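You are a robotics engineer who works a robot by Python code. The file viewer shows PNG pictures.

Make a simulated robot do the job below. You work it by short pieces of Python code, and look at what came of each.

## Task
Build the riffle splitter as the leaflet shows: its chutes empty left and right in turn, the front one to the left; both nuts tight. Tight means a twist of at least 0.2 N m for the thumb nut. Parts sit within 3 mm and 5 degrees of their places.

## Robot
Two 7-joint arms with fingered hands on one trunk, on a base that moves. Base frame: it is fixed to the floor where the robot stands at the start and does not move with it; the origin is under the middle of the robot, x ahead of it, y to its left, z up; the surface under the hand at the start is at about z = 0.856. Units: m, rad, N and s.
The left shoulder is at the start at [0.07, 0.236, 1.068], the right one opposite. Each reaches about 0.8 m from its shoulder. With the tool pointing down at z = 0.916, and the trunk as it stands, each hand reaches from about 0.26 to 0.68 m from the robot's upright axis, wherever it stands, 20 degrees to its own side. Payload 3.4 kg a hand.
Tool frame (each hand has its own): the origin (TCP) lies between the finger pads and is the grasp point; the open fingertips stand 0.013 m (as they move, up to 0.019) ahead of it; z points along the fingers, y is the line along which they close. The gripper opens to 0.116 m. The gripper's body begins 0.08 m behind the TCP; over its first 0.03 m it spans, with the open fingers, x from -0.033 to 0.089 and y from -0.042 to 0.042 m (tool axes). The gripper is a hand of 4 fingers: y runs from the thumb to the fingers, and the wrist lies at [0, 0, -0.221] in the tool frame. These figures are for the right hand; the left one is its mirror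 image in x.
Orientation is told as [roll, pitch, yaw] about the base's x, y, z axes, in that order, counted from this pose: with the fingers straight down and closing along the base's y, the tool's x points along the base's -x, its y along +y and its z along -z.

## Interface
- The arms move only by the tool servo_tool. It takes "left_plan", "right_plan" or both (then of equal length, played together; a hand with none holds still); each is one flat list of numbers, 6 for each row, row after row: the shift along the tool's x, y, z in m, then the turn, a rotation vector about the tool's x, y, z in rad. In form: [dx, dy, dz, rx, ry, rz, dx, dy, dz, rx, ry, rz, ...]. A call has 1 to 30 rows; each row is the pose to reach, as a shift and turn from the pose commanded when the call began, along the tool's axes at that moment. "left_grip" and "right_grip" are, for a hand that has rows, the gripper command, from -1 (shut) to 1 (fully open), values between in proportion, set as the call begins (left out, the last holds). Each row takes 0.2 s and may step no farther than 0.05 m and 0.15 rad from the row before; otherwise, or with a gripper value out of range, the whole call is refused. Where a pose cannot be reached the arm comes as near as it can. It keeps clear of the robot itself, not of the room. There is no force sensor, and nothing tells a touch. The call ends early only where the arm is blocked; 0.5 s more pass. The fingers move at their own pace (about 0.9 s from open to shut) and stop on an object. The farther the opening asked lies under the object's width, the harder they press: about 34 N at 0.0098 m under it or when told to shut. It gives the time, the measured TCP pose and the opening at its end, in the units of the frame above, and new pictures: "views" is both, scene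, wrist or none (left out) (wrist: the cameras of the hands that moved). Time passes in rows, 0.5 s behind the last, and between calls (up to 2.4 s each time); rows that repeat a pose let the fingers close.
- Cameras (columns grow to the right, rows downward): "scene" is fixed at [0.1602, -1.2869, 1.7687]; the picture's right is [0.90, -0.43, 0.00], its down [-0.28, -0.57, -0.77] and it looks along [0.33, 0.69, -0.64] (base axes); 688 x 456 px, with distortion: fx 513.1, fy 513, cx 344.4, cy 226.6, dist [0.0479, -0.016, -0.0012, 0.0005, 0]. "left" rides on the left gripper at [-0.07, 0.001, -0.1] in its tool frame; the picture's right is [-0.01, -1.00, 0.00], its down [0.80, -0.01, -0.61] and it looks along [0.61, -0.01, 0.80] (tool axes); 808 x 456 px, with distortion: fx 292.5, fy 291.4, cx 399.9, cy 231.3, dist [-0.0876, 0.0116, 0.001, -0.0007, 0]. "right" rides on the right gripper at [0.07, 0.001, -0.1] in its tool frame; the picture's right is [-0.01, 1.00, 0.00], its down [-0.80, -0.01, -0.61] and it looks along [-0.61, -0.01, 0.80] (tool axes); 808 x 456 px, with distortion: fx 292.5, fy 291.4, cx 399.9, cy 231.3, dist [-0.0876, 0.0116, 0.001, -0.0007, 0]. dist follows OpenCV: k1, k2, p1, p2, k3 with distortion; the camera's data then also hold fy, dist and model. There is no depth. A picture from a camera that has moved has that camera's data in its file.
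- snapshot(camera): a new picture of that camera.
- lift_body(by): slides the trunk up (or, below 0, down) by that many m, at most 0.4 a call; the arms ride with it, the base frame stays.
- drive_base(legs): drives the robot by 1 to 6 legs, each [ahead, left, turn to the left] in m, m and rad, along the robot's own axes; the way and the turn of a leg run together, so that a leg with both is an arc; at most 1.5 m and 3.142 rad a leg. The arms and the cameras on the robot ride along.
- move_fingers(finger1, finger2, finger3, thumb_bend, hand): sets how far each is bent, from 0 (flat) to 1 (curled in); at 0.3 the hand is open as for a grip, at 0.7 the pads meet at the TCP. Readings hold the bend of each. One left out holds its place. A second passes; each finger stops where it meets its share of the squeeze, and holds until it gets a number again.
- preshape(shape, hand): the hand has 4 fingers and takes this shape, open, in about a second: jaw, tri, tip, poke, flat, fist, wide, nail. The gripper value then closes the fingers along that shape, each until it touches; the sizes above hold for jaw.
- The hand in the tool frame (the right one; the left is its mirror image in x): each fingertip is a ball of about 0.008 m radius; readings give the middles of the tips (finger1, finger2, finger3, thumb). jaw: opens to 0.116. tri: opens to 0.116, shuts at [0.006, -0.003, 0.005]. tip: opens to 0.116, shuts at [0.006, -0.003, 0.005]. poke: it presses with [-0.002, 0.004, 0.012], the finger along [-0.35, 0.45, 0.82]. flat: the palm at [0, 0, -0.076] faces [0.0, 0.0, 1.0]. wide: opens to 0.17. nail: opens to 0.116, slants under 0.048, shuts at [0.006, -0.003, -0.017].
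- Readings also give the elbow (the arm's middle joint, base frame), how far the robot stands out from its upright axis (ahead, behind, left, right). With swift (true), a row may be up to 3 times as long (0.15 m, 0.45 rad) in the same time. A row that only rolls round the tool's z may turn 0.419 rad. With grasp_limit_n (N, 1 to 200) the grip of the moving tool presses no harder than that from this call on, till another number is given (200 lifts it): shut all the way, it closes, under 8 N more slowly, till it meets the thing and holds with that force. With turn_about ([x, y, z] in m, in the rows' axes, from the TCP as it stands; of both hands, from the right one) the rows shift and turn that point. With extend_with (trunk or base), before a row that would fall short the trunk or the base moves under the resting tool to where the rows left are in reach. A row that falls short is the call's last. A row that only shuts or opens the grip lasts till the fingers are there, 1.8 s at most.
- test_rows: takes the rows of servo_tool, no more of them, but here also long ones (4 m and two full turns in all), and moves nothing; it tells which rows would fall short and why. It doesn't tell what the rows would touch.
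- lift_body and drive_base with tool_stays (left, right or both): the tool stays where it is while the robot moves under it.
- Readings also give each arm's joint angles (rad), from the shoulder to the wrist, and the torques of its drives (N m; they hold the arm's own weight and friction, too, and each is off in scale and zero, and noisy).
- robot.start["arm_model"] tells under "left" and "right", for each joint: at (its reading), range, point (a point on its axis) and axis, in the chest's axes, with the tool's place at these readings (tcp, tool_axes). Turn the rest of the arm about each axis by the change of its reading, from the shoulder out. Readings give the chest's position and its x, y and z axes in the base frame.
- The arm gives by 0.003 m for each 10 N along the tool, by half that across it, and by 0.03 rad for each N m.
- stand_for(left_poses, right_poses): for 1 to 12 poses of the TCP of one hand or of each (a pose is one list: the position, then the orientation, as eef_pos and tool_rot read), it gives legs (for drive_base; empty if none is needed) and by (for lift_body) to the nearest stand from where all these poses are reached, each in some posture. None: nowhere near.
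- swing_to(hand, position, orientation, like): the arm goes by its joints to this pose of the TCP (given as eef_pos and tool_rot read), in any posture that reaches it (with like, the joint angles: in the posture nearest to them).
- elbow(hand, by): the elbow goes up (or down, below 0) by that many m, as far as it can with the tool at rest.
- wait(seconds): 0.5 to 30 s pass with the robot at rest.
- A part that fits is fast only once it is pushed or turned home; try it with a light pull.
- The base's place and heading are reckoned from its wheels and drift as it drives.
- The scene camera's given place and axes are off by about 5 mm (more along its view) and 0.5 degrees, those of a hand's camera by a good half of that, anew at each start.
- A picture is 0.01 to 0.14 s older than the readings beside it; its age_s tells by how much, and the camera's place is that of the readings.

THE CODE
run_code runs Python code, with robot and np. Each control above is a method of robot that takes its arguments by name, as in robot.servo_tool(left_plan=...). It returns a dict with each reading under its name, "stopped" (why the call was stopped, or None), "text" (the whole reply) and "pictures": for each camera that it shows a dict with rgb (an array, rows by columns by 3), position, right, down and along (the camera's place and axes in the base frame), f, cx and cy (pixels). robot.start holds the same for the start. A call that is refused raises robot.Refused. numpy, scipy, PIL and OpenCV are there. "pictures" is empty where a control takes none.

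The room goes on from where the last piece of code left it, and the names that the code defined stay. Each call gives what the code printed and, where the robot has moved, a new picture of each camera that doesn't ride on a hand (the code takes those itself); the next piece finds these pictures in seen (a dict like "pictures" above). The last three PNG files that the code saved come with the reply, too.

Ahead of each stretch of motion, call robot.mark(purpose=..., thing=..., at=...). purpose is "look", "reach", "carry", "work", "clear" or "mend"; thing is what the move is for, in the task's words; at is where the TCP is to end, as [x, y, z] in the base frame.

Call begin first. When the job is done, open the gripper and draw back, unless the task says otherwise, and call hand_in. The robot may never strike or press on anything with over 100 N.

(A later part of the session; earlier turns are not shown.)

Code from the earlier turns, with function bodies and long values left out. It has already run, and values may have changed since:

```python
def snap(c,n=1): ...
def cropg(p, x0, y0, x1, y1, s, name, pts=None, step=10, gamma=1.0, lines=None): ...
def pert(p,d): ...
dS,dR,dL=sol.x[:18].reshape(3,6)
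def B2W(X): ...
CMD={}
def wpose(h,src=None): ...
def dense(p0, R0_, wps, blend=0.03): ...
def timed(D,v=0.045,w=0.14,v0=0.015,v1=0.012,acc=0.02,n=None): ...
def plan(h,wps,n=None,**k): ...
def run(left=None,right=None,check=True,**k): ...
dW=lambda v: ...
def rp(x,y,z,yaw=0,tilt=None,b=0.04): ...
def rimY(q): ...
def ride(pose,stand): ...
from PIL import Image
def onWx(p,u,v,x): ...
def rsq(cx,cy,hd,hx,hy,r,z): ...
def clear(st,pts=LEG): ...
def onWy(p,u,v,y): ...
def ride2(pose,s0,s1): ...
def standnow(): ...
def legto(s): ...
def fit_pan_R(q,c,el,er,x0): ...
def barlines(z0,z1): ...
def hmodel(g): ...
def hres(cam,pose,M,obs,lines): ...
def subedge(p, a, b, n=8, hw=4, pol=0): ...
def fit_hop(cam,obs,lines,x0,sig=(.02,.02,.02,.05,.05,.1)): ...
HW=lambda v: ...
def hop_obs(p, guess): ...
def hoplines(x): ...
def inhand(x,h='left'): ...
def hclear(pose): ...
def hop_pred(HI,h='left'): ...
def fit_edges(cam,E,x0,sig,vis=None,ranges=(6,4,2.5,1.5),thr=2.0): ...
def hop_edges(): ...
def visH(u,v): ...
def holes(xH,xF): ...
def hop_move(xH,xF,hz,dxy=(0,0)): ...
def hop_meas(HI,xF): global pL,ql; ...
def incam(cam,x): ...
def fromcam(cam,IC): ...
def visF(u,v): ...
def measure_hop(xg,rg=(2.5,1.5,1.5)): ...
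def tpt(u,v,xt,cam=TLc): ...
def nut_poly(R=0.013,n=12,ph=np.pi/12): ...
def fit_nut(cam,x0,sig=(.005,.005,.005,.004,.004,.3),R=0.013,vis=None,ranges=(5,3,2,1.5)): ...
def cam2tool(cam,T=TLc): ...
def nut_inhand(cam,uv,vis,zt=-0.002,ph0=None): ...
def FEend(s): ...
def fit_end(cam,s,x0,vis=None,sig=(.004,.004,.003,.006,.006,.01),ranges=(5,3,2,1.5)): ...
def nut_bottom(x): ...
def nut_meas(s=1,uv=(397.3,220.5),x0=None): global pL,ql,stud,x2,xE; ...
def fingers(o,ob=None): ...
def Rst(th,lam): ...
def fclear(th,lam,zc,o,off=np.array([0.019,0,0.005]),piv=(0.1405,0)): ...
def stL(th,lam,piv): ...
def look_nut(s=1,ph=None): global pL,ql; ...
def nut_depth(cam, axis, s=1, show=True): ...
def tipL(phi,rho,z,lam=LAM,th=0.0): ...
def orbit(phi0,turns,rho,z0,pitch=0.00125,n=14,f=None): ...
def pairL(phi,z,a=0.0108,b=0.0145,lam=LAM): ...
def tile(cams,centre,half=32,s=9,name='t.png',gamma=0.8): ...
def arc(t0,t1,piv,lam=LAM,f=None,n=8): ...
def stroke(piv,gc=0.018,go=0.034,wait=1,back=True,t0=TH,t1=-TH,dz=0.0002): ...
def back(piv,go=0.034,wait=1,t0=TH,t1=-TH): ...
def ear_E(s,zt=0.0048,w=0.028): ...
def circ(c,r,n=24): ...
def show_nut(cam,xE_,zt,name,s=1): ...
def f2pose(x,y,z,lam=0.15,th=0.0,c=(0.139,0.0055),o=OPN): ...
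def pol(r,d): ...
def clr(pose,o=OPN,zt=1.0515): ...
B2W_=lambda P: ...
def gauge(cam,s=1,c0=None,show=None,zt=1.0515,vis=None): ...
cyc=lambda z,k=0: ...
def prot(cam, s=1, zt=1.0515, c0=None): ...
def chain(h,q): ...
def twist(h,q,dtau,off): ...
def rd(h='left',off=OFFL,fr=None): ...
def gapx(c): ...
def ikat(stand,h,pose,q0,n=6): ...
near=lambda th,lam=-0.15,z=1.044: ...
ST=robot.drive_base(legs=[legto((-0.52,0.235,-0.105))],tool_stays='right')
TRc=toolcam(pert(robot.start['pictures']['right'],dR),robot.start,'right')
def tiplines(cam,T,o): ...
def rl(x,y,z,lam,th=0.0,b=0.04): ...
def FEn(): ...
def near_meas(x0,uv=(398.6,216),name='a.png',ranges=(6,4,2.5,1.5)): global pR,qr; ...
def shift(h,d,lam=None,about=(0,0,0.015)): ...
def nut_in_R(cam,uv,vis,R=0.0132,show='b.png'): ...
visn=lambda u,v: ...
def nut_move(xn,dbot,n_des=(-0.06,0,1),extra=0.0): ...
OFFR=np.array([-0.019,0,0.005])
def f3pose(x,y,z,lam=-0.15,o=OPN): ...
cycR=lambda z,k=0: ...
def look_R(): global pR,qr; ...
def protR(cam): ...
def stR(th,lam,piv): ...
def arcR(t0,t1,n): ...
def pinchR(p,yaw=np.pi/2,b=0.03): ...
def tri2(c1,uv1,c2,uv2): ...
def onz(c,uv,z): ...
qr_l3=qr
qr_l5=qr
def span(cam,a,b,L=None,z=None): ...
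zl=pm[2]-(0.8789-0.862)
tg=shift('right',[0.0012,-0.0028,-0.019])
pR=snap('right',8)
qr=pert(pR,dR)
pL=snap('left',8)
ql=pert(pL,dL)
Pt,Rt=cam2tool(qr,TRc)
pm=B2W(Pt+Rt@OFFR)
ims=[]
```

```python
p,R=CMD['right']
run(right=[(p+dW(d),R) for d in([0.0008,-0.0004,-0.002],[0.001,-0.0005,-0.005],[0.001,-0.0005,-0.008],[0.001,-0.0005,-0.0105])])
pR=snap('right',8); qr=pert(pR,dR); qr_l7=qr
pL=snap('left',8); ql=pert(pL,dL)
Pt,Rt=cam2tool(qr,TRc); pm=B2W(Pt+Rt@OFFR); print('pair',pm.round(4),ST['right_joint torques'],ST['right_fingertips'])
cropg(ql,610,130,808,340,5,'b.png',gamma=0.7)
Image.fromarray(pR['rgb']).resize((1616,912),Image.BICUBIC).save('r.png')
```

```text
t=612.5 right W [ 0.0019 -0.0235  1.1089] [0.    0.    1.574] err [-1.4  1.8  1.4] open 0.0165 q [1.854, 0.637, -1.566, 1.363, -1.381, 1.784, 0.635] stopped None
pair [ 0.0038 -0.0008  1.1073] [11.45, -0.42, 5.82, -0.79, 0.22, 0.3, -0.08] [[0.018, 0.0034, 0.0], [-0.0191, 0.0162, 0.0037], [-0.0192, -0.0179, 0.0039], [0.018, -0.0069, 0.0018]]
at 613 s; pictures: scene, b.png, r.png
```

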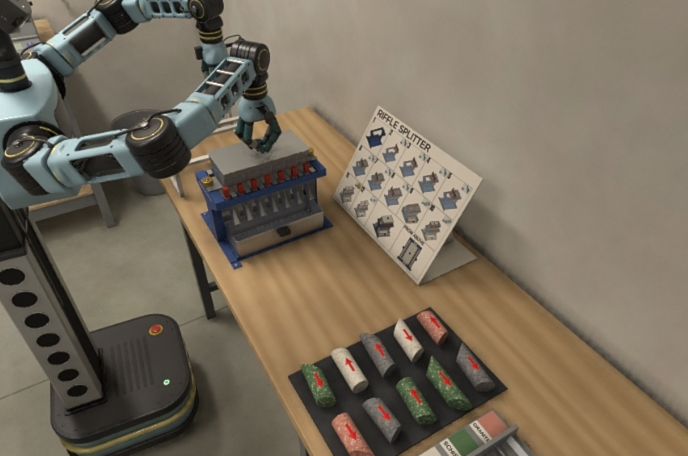

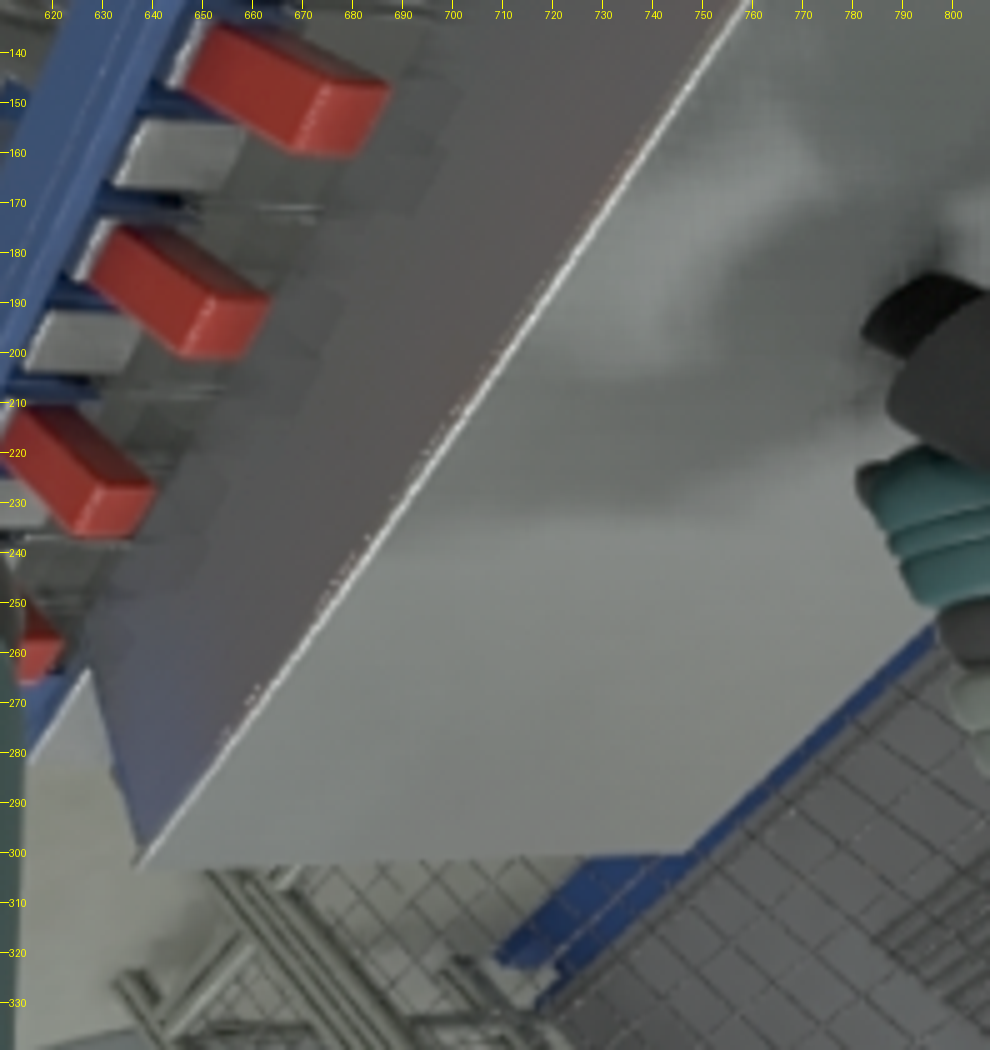

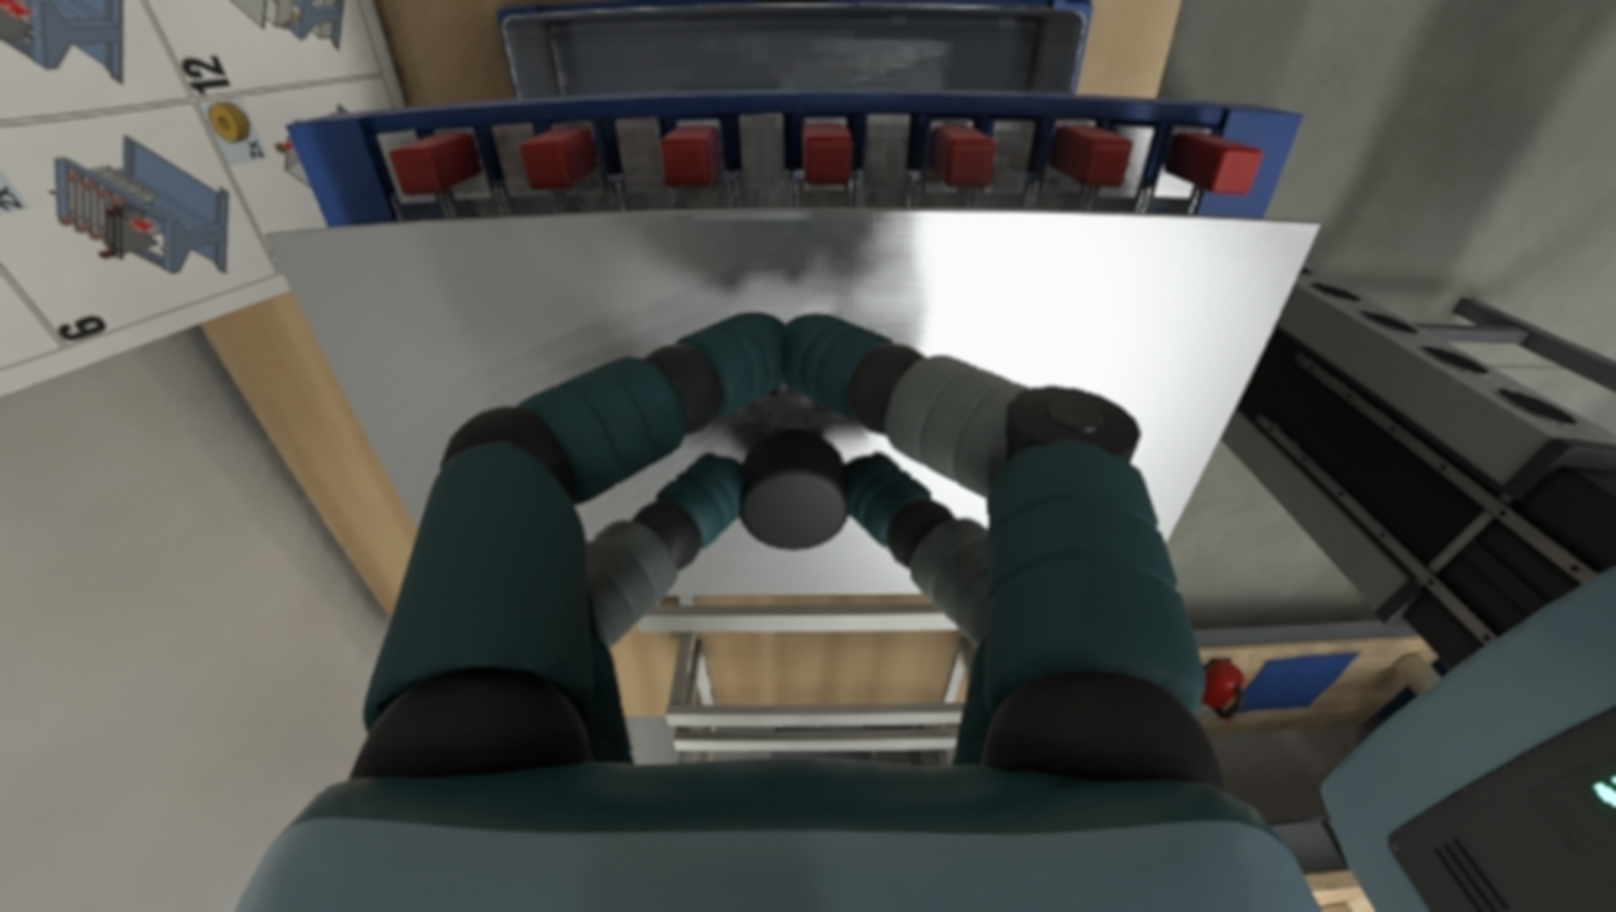

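```python
rows=[]
for cam,bx in((qr_l5,((155,38),(595,32))),(qr_l7,((130,48),(620,44))),(qr_l7,((120,100),(630,95)))):
    ims=[]
    for (x0,y0) in bx:
        cropg(cam,x0,y0,x0+50,y0+32,12,'tmp.png',gamma=0.7,step=5); ims.append(np.array(Image.open('tmp.png')))
    rows.append(np.hstack(ims))
Image.fromarray(np.vstack(rows)).save('a.png')
```

```text
at 613 s; pictures: tmp.png, a.png
```

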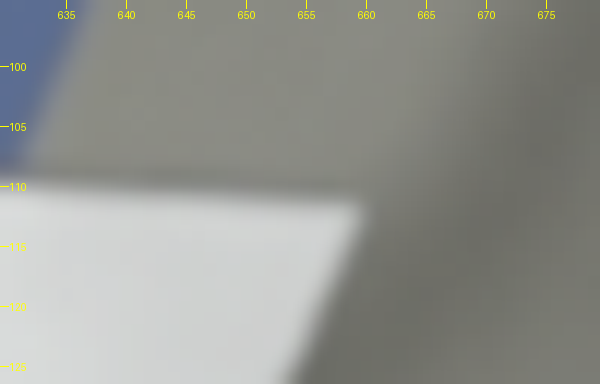

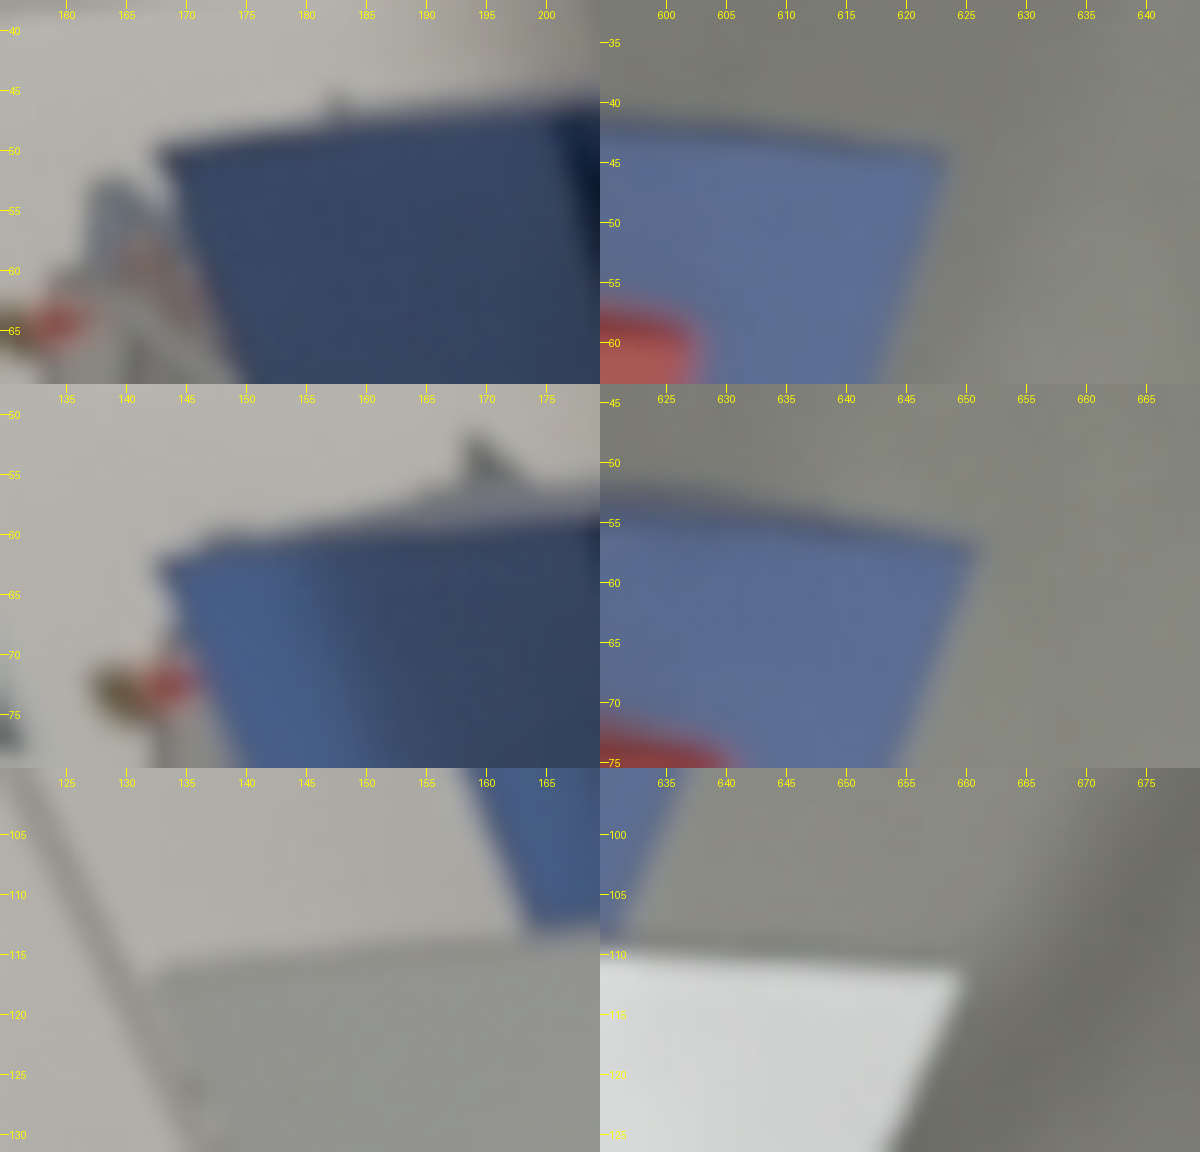

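```python
def span2(cam,a,b,L):
    z=min(np.arange(1.0,1.14,0.0001),key=lambda z:abs(np.linalg.norm(onz(cam,a,z)-onz(cam,b,z))-L)); return span(cam,a,b,z=z)
f5=span2(qr_l5,(167.3,50),(623.7,44.2),0.301); f7=span2(qr_l7,(142.3,62.3),(651.4,56.8),0.301)
r5=span2(qr_l5,(173.2,98.7),(615,93.3),0.2264); l7=span2(qr_l7,(132.2,116.7),(660,111.4),0.2308)
for n_,v in(('frame5',f5),('rim5',r5),('frame7',f7),('lid7',l7)): print(n_,v[0].round(4),round(v[1],4))
print('rim - frame',((r5[0]-f5[0])*1000).round(1),' lid - frame',((l7[0]-f7[0])*1000).round(1),' expected lid y',78-59.9,'rim y',78-57.7)
```

```text
frame5 [ 0.0053 -0.0775  1.0288] 0.0089
rim5 [ 0.0056 -0.0578  1.0894] 0.0085
frame7 [ 0.0044 -0.0763  1.0291] 0.0077
lid7 [ 0.0045 -0.0602  1.0909] 0.0071
rim - frame [ 0.3 19.6 60.6]  lid - frame [ 0.1 16.1 61.8]  expected lid y 18.1 rim y 20.299999999999997
at 613 s; pictures: none, as the robot has not moved
```

```python
p,R=CMD['right']
run(right=[(p+dW([0,0.001,0.0008]),R),(p+dW([0,0.0019,0.0008]),R)])
pR=snap('right',8); qr=pert(pR,dR); qr_l8=qr
pL=snap('left',8); ql=pert(pL,dL)
Pt,Rt=cam2tool(qr,TRc); pm=B2W(Pt+Rt@OFFR); print('pair',pm.round(4),ST['right_joint torques'])
rows=[]
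for cam,bx in((qr_l8,((130,48),(620,44))),(qr_l8,((120,100),(630,95)))):
    ims=[]
    for (x0,y0) in bx:
        cropg(cam,x0,y0,x0+50,y0+32,12,'a.png',gamma=0.7,step=5); ims.append(np.array(Image.open('a.png')))
    rows.append(np.hstack(ims))
Image.fromarray(np.vstack(rows)).save('a.png')
cropg(ql,615,250,695,320,12,'b.png',gamma=0.7,step=5)
```

```text
t=613.7 right W [ 0.0036 -0.0206  1.1103] [0.001 0.    1.574] err [0.3 2.8 2. ] open 0.0165 q [1.854, 0.632, -1.566, 1.358, -1.381, 1.784, 0.637] stopped None
pair [0.0038 0.0002 1.1068] [12.3, -0.74, 6.5, -0.76, 0.17, 0.12, -0.03]
at 614 s; pictures: scene, a.png, b.png
```

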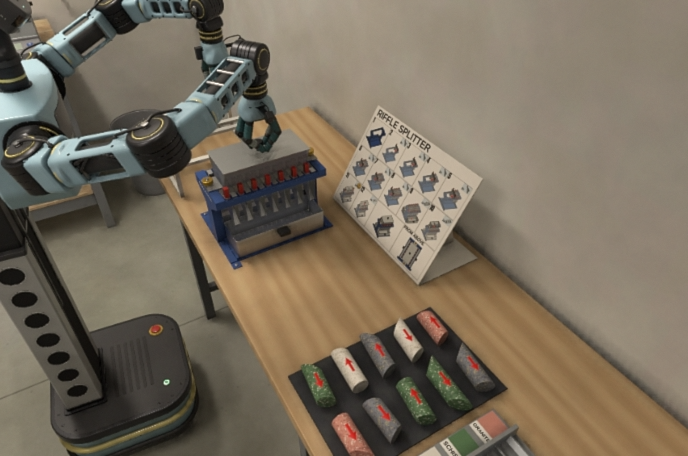

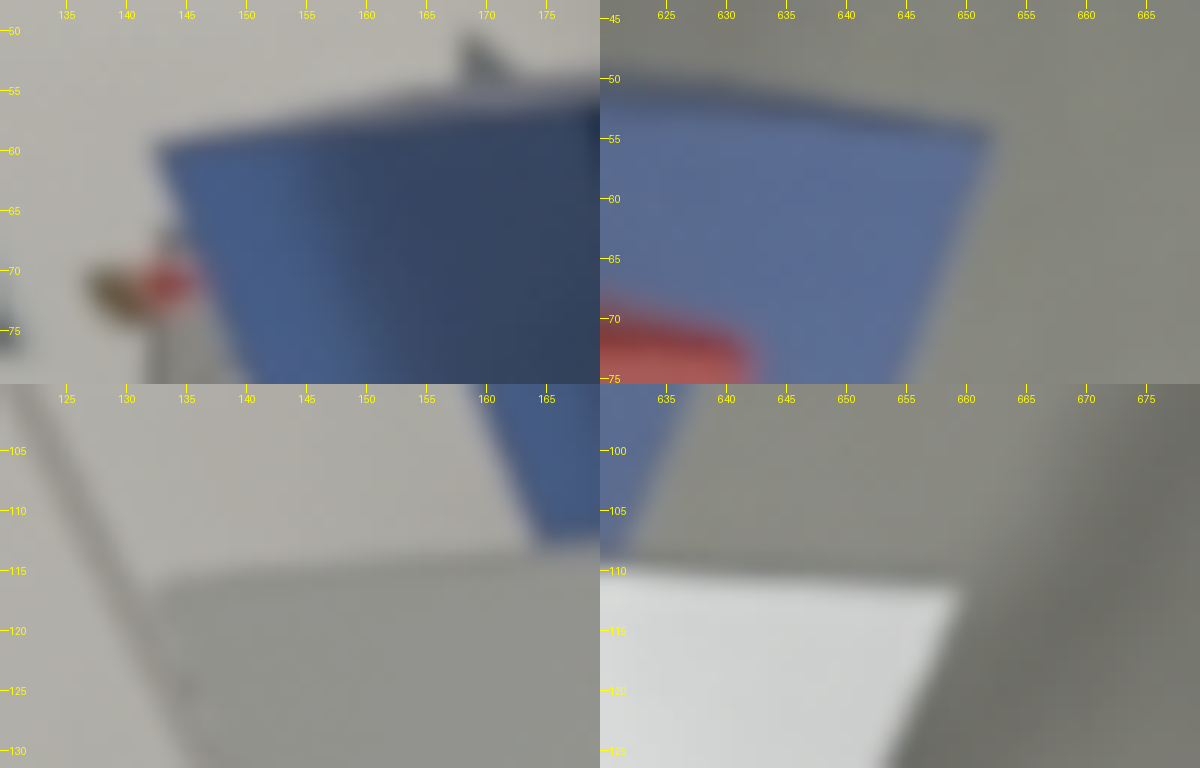

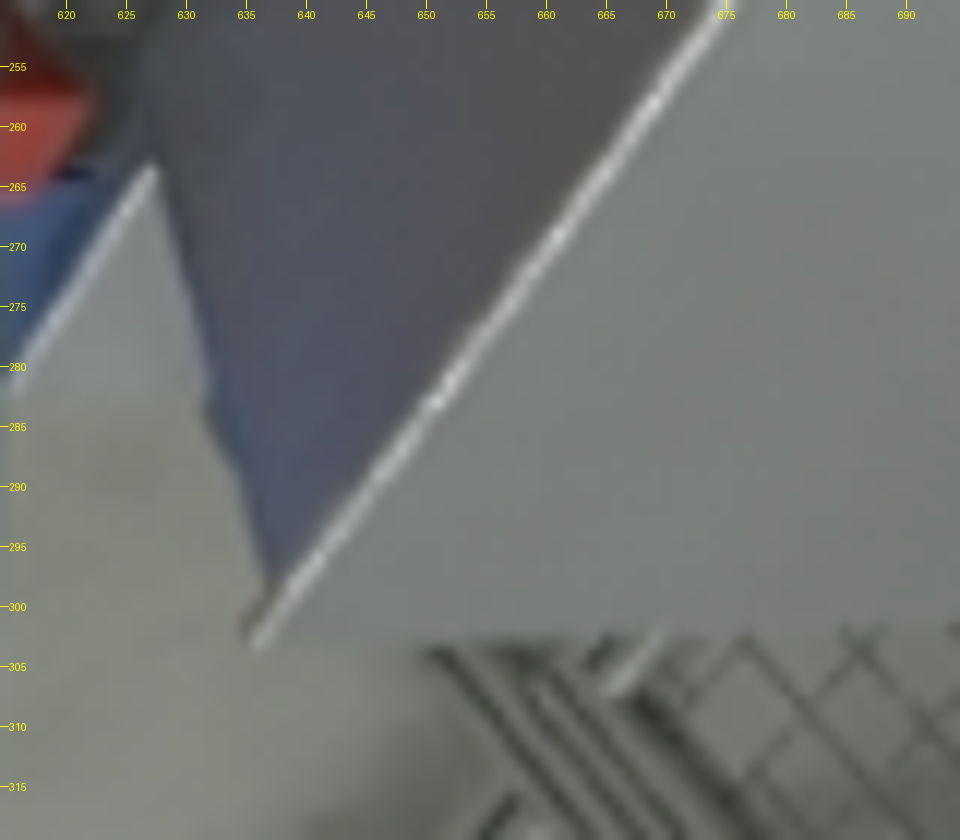

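```python
p,R=CMD['right']
robot.mark(purpose='work',thing='lid',at=[float(v) for v in p+dW([0,0,-0.001])])
run(right=[(p+dW([0,0,-0.0025]),R),(p+dW([0,0,-0.005]),R)])
pR=snap('right',8); qr=pert(pR,dR)
ql_prev=ql; pL=snap('left',8); ql=pert(pL,dL)
Pt,Rt=cam2tool(qr,TRc); pm=B2W(Pt+Rt@OFFR); print('pair',pm.round(4),ST['right_joint torques'],ST['right_fingertips'])
cropg(ql,615,250,695,320,12,'b.png',gamma=0.7,step=5)
```

```text
t=614.7 right W [ 0.0027 -0.0206  1.1079] [-0.001 -0.006  1.575] err [-0.7  2.8  4.6] open 0.0166 q [1.85, 0.637, -1.564, 1.365, -1.381, 1.777, 0.639] stopped None
pair [0.0045 0.0008 1.1046] [7.5, -1.58, 3.22, 0.45, 0.57, 0.23, -0.07] [[0.018, 0.0034, 0.0], [-0.0191, 0.0162, 0.0037], [-0.0192, -0.0179, 0.0039], [0.018, -0.0069, 0.0018]]
at 615 s; pictures: scene, b.png
```

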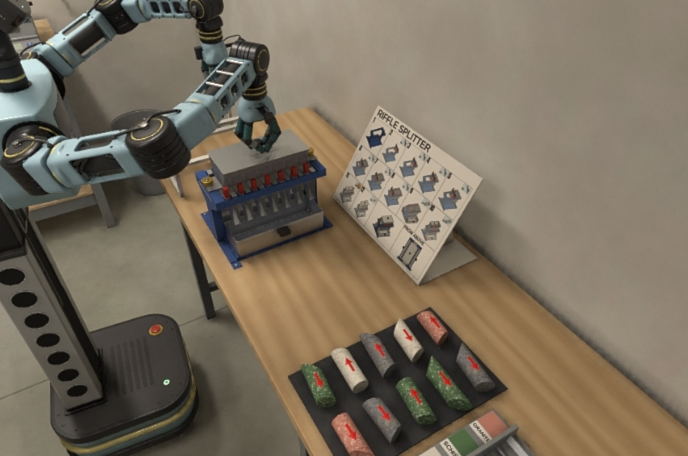

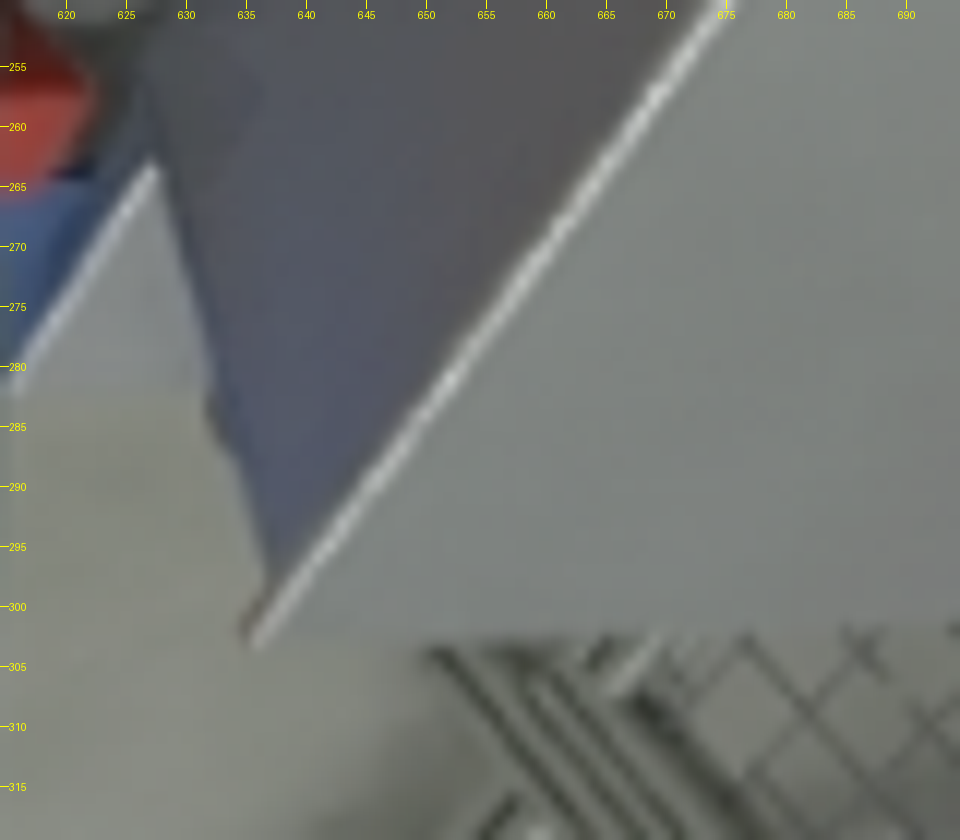

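```python
p,R=CMD['right']
tgt=rp(-0.01,-0.19,1.16,np.pi/2)
robot.mark(purpose='clear',thing='lid',at=[float(v) for v in tgt[0]])
p1=(p+dW([0,0,0.004]),R)
ps=[p1,p1,p1]+timed(dense(*p1,[(p+dW([0,-0.003,0.05]),R,0.02),tgt]),v0=0.008)
print(len(ps))
run(right=ps,right_grip=1.0)
pR=snap('right',8); qr=pert(pR,dR); Image.fromarray(pR['rgb']).resize((1616,912),Image.BICUBIC).save('r.png')
pL=snap('left',8); ql=pert(pL,dL); Image.fromarray(pL['rgb']).resize((1616,912),Image.BICUBIC).save('lf.png')
pS=snap('scene',10); cropg(pS,180,110,370,290,6,'s.png',gamma=0.8,step=20)
```

```text
9
t=617.3 right W [-0.0116 -0.1885  1.1613] [-0.003 -0.001  1.568] err [-1.6  1.5  1.3] open 0.1158 q [1.941, 0.843, -1.548, 1.133, -1.471, 1.943, 0.209] stopped None
at 617 s; pictures: scene, r.png, lf.png, s.png
```

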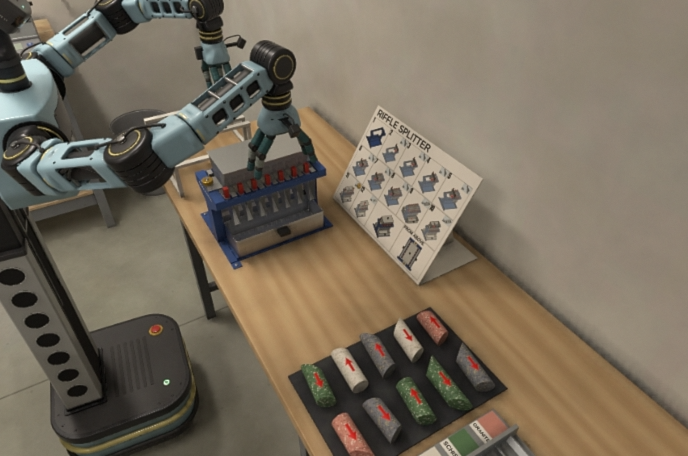

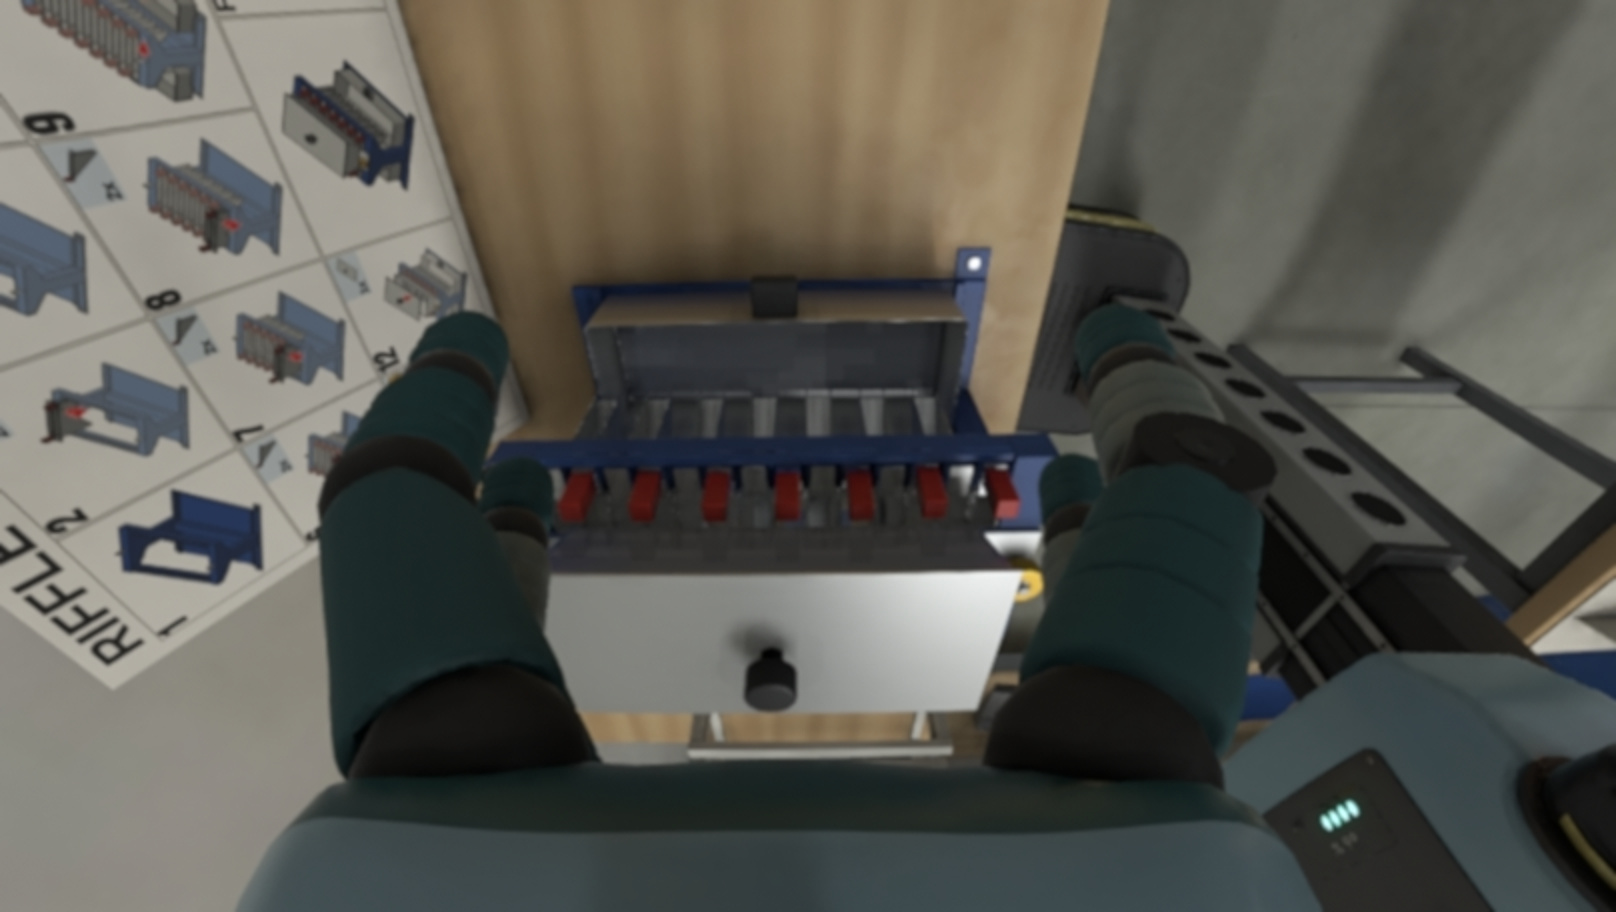

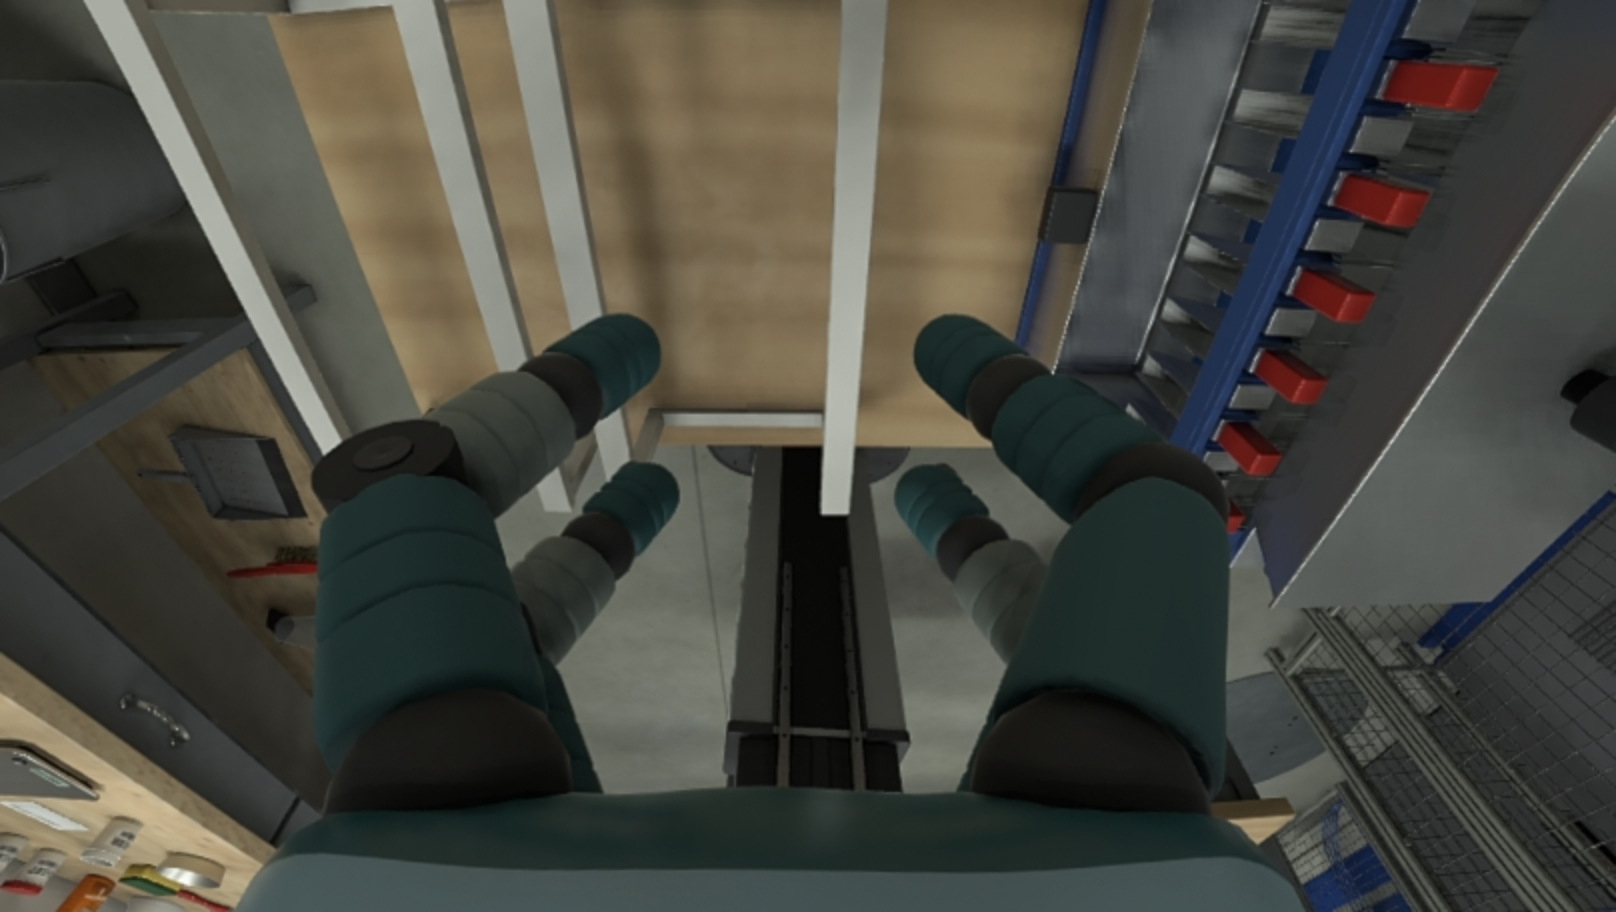

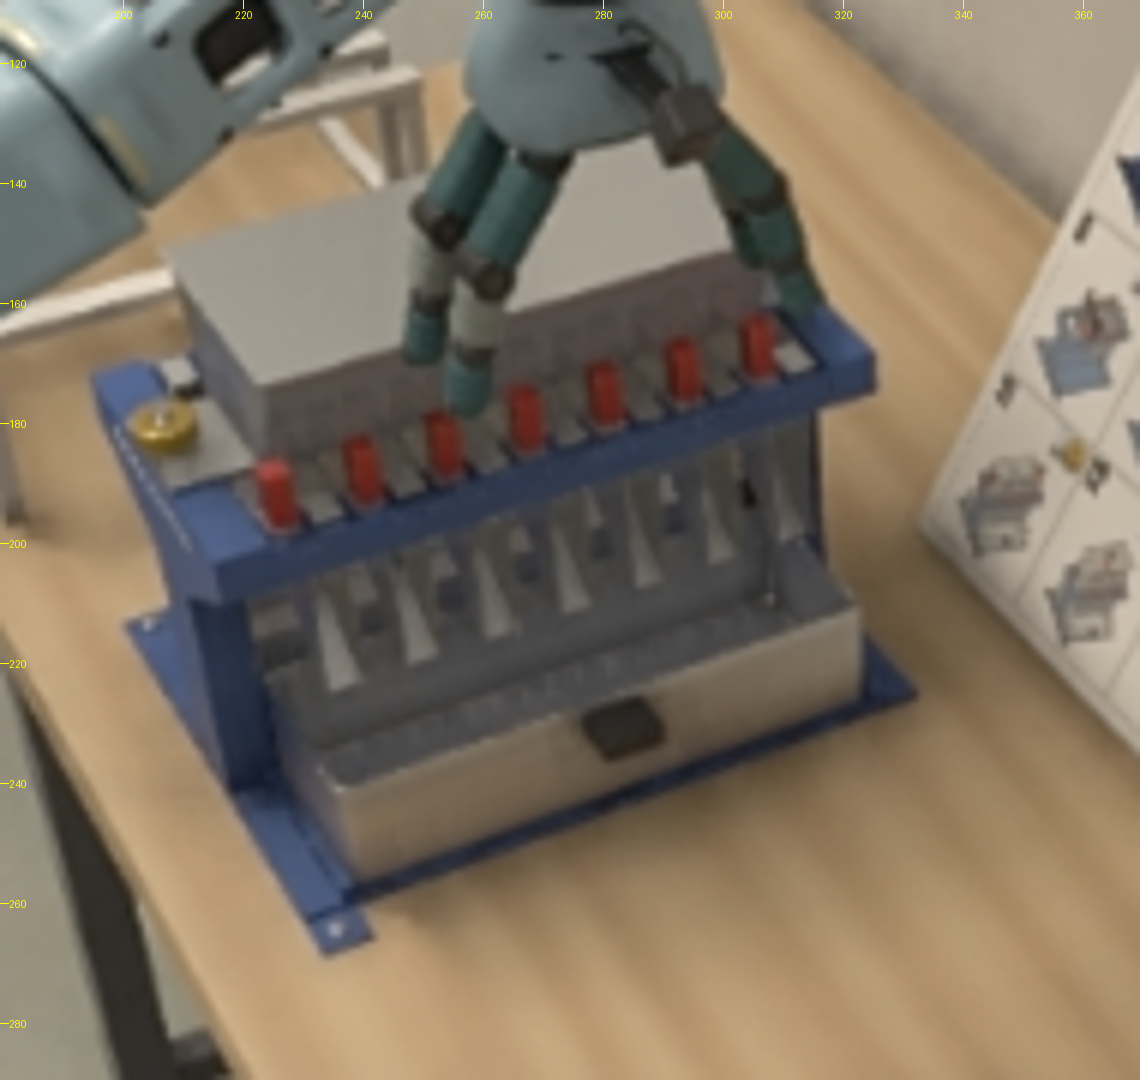

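```python
a=robot.start['pictures']['scene']['rgb']; b=pS['rgb']
Image.fromarray(np.hstack([a,b])).resize((1806,598),Image.BICUBIC).save('a.png')
cropg(ql,615,250,695,320,10,'b.png',gamma=0.7,step=5)
print(ST['left_opening'],ST['right_opening'],wpose('left')[0],wpose('right')[0])
```

```text
0.0498 0.1158 [0.0093 0.2709 1.141 ] [-0.0116 -0.1885  1.1613]
at 617 s; pictures: a.png, b.png
```

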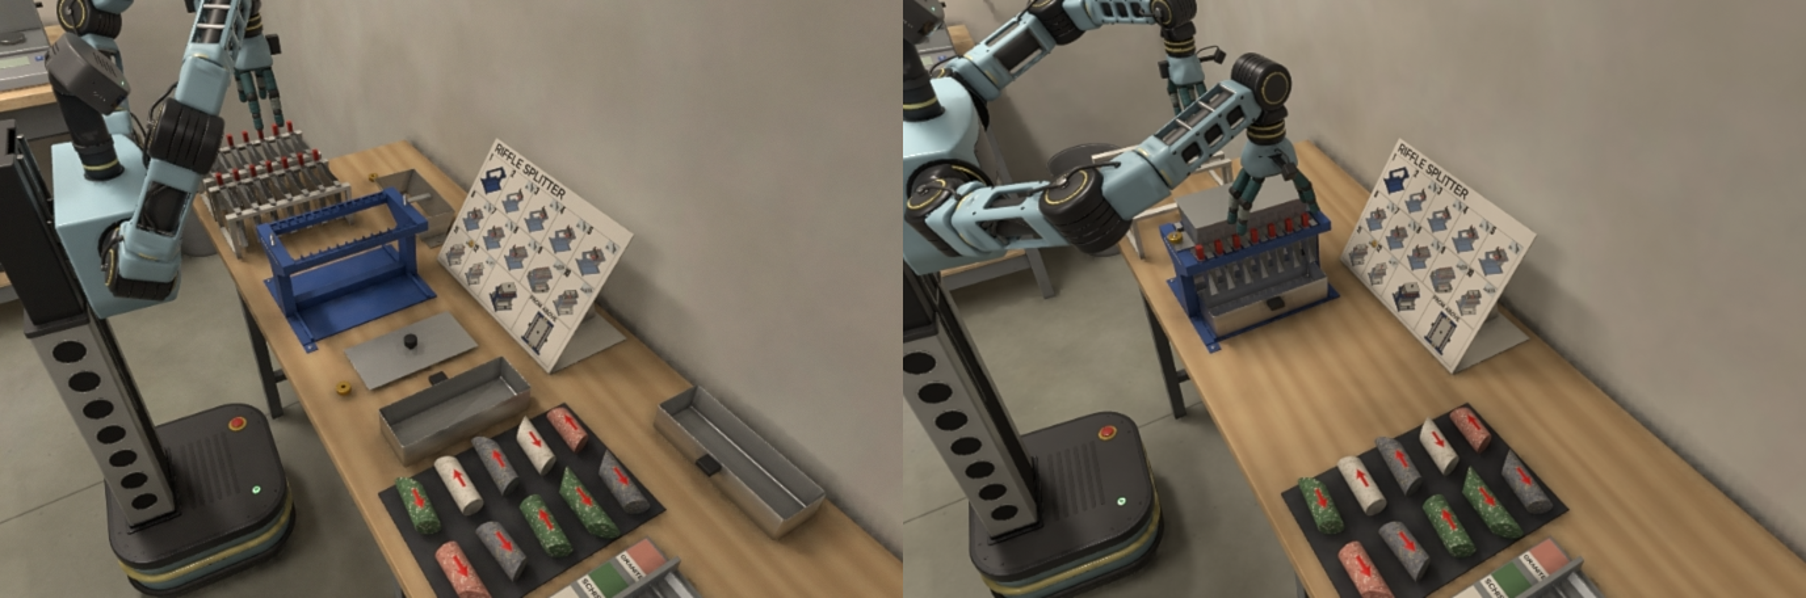

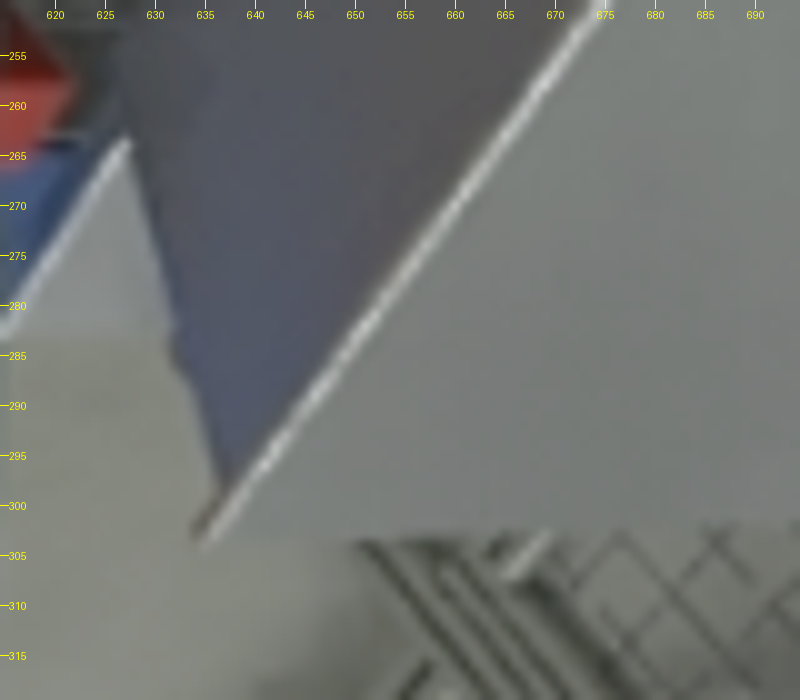

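Request:
hand_in()

```text
Handed in.
```

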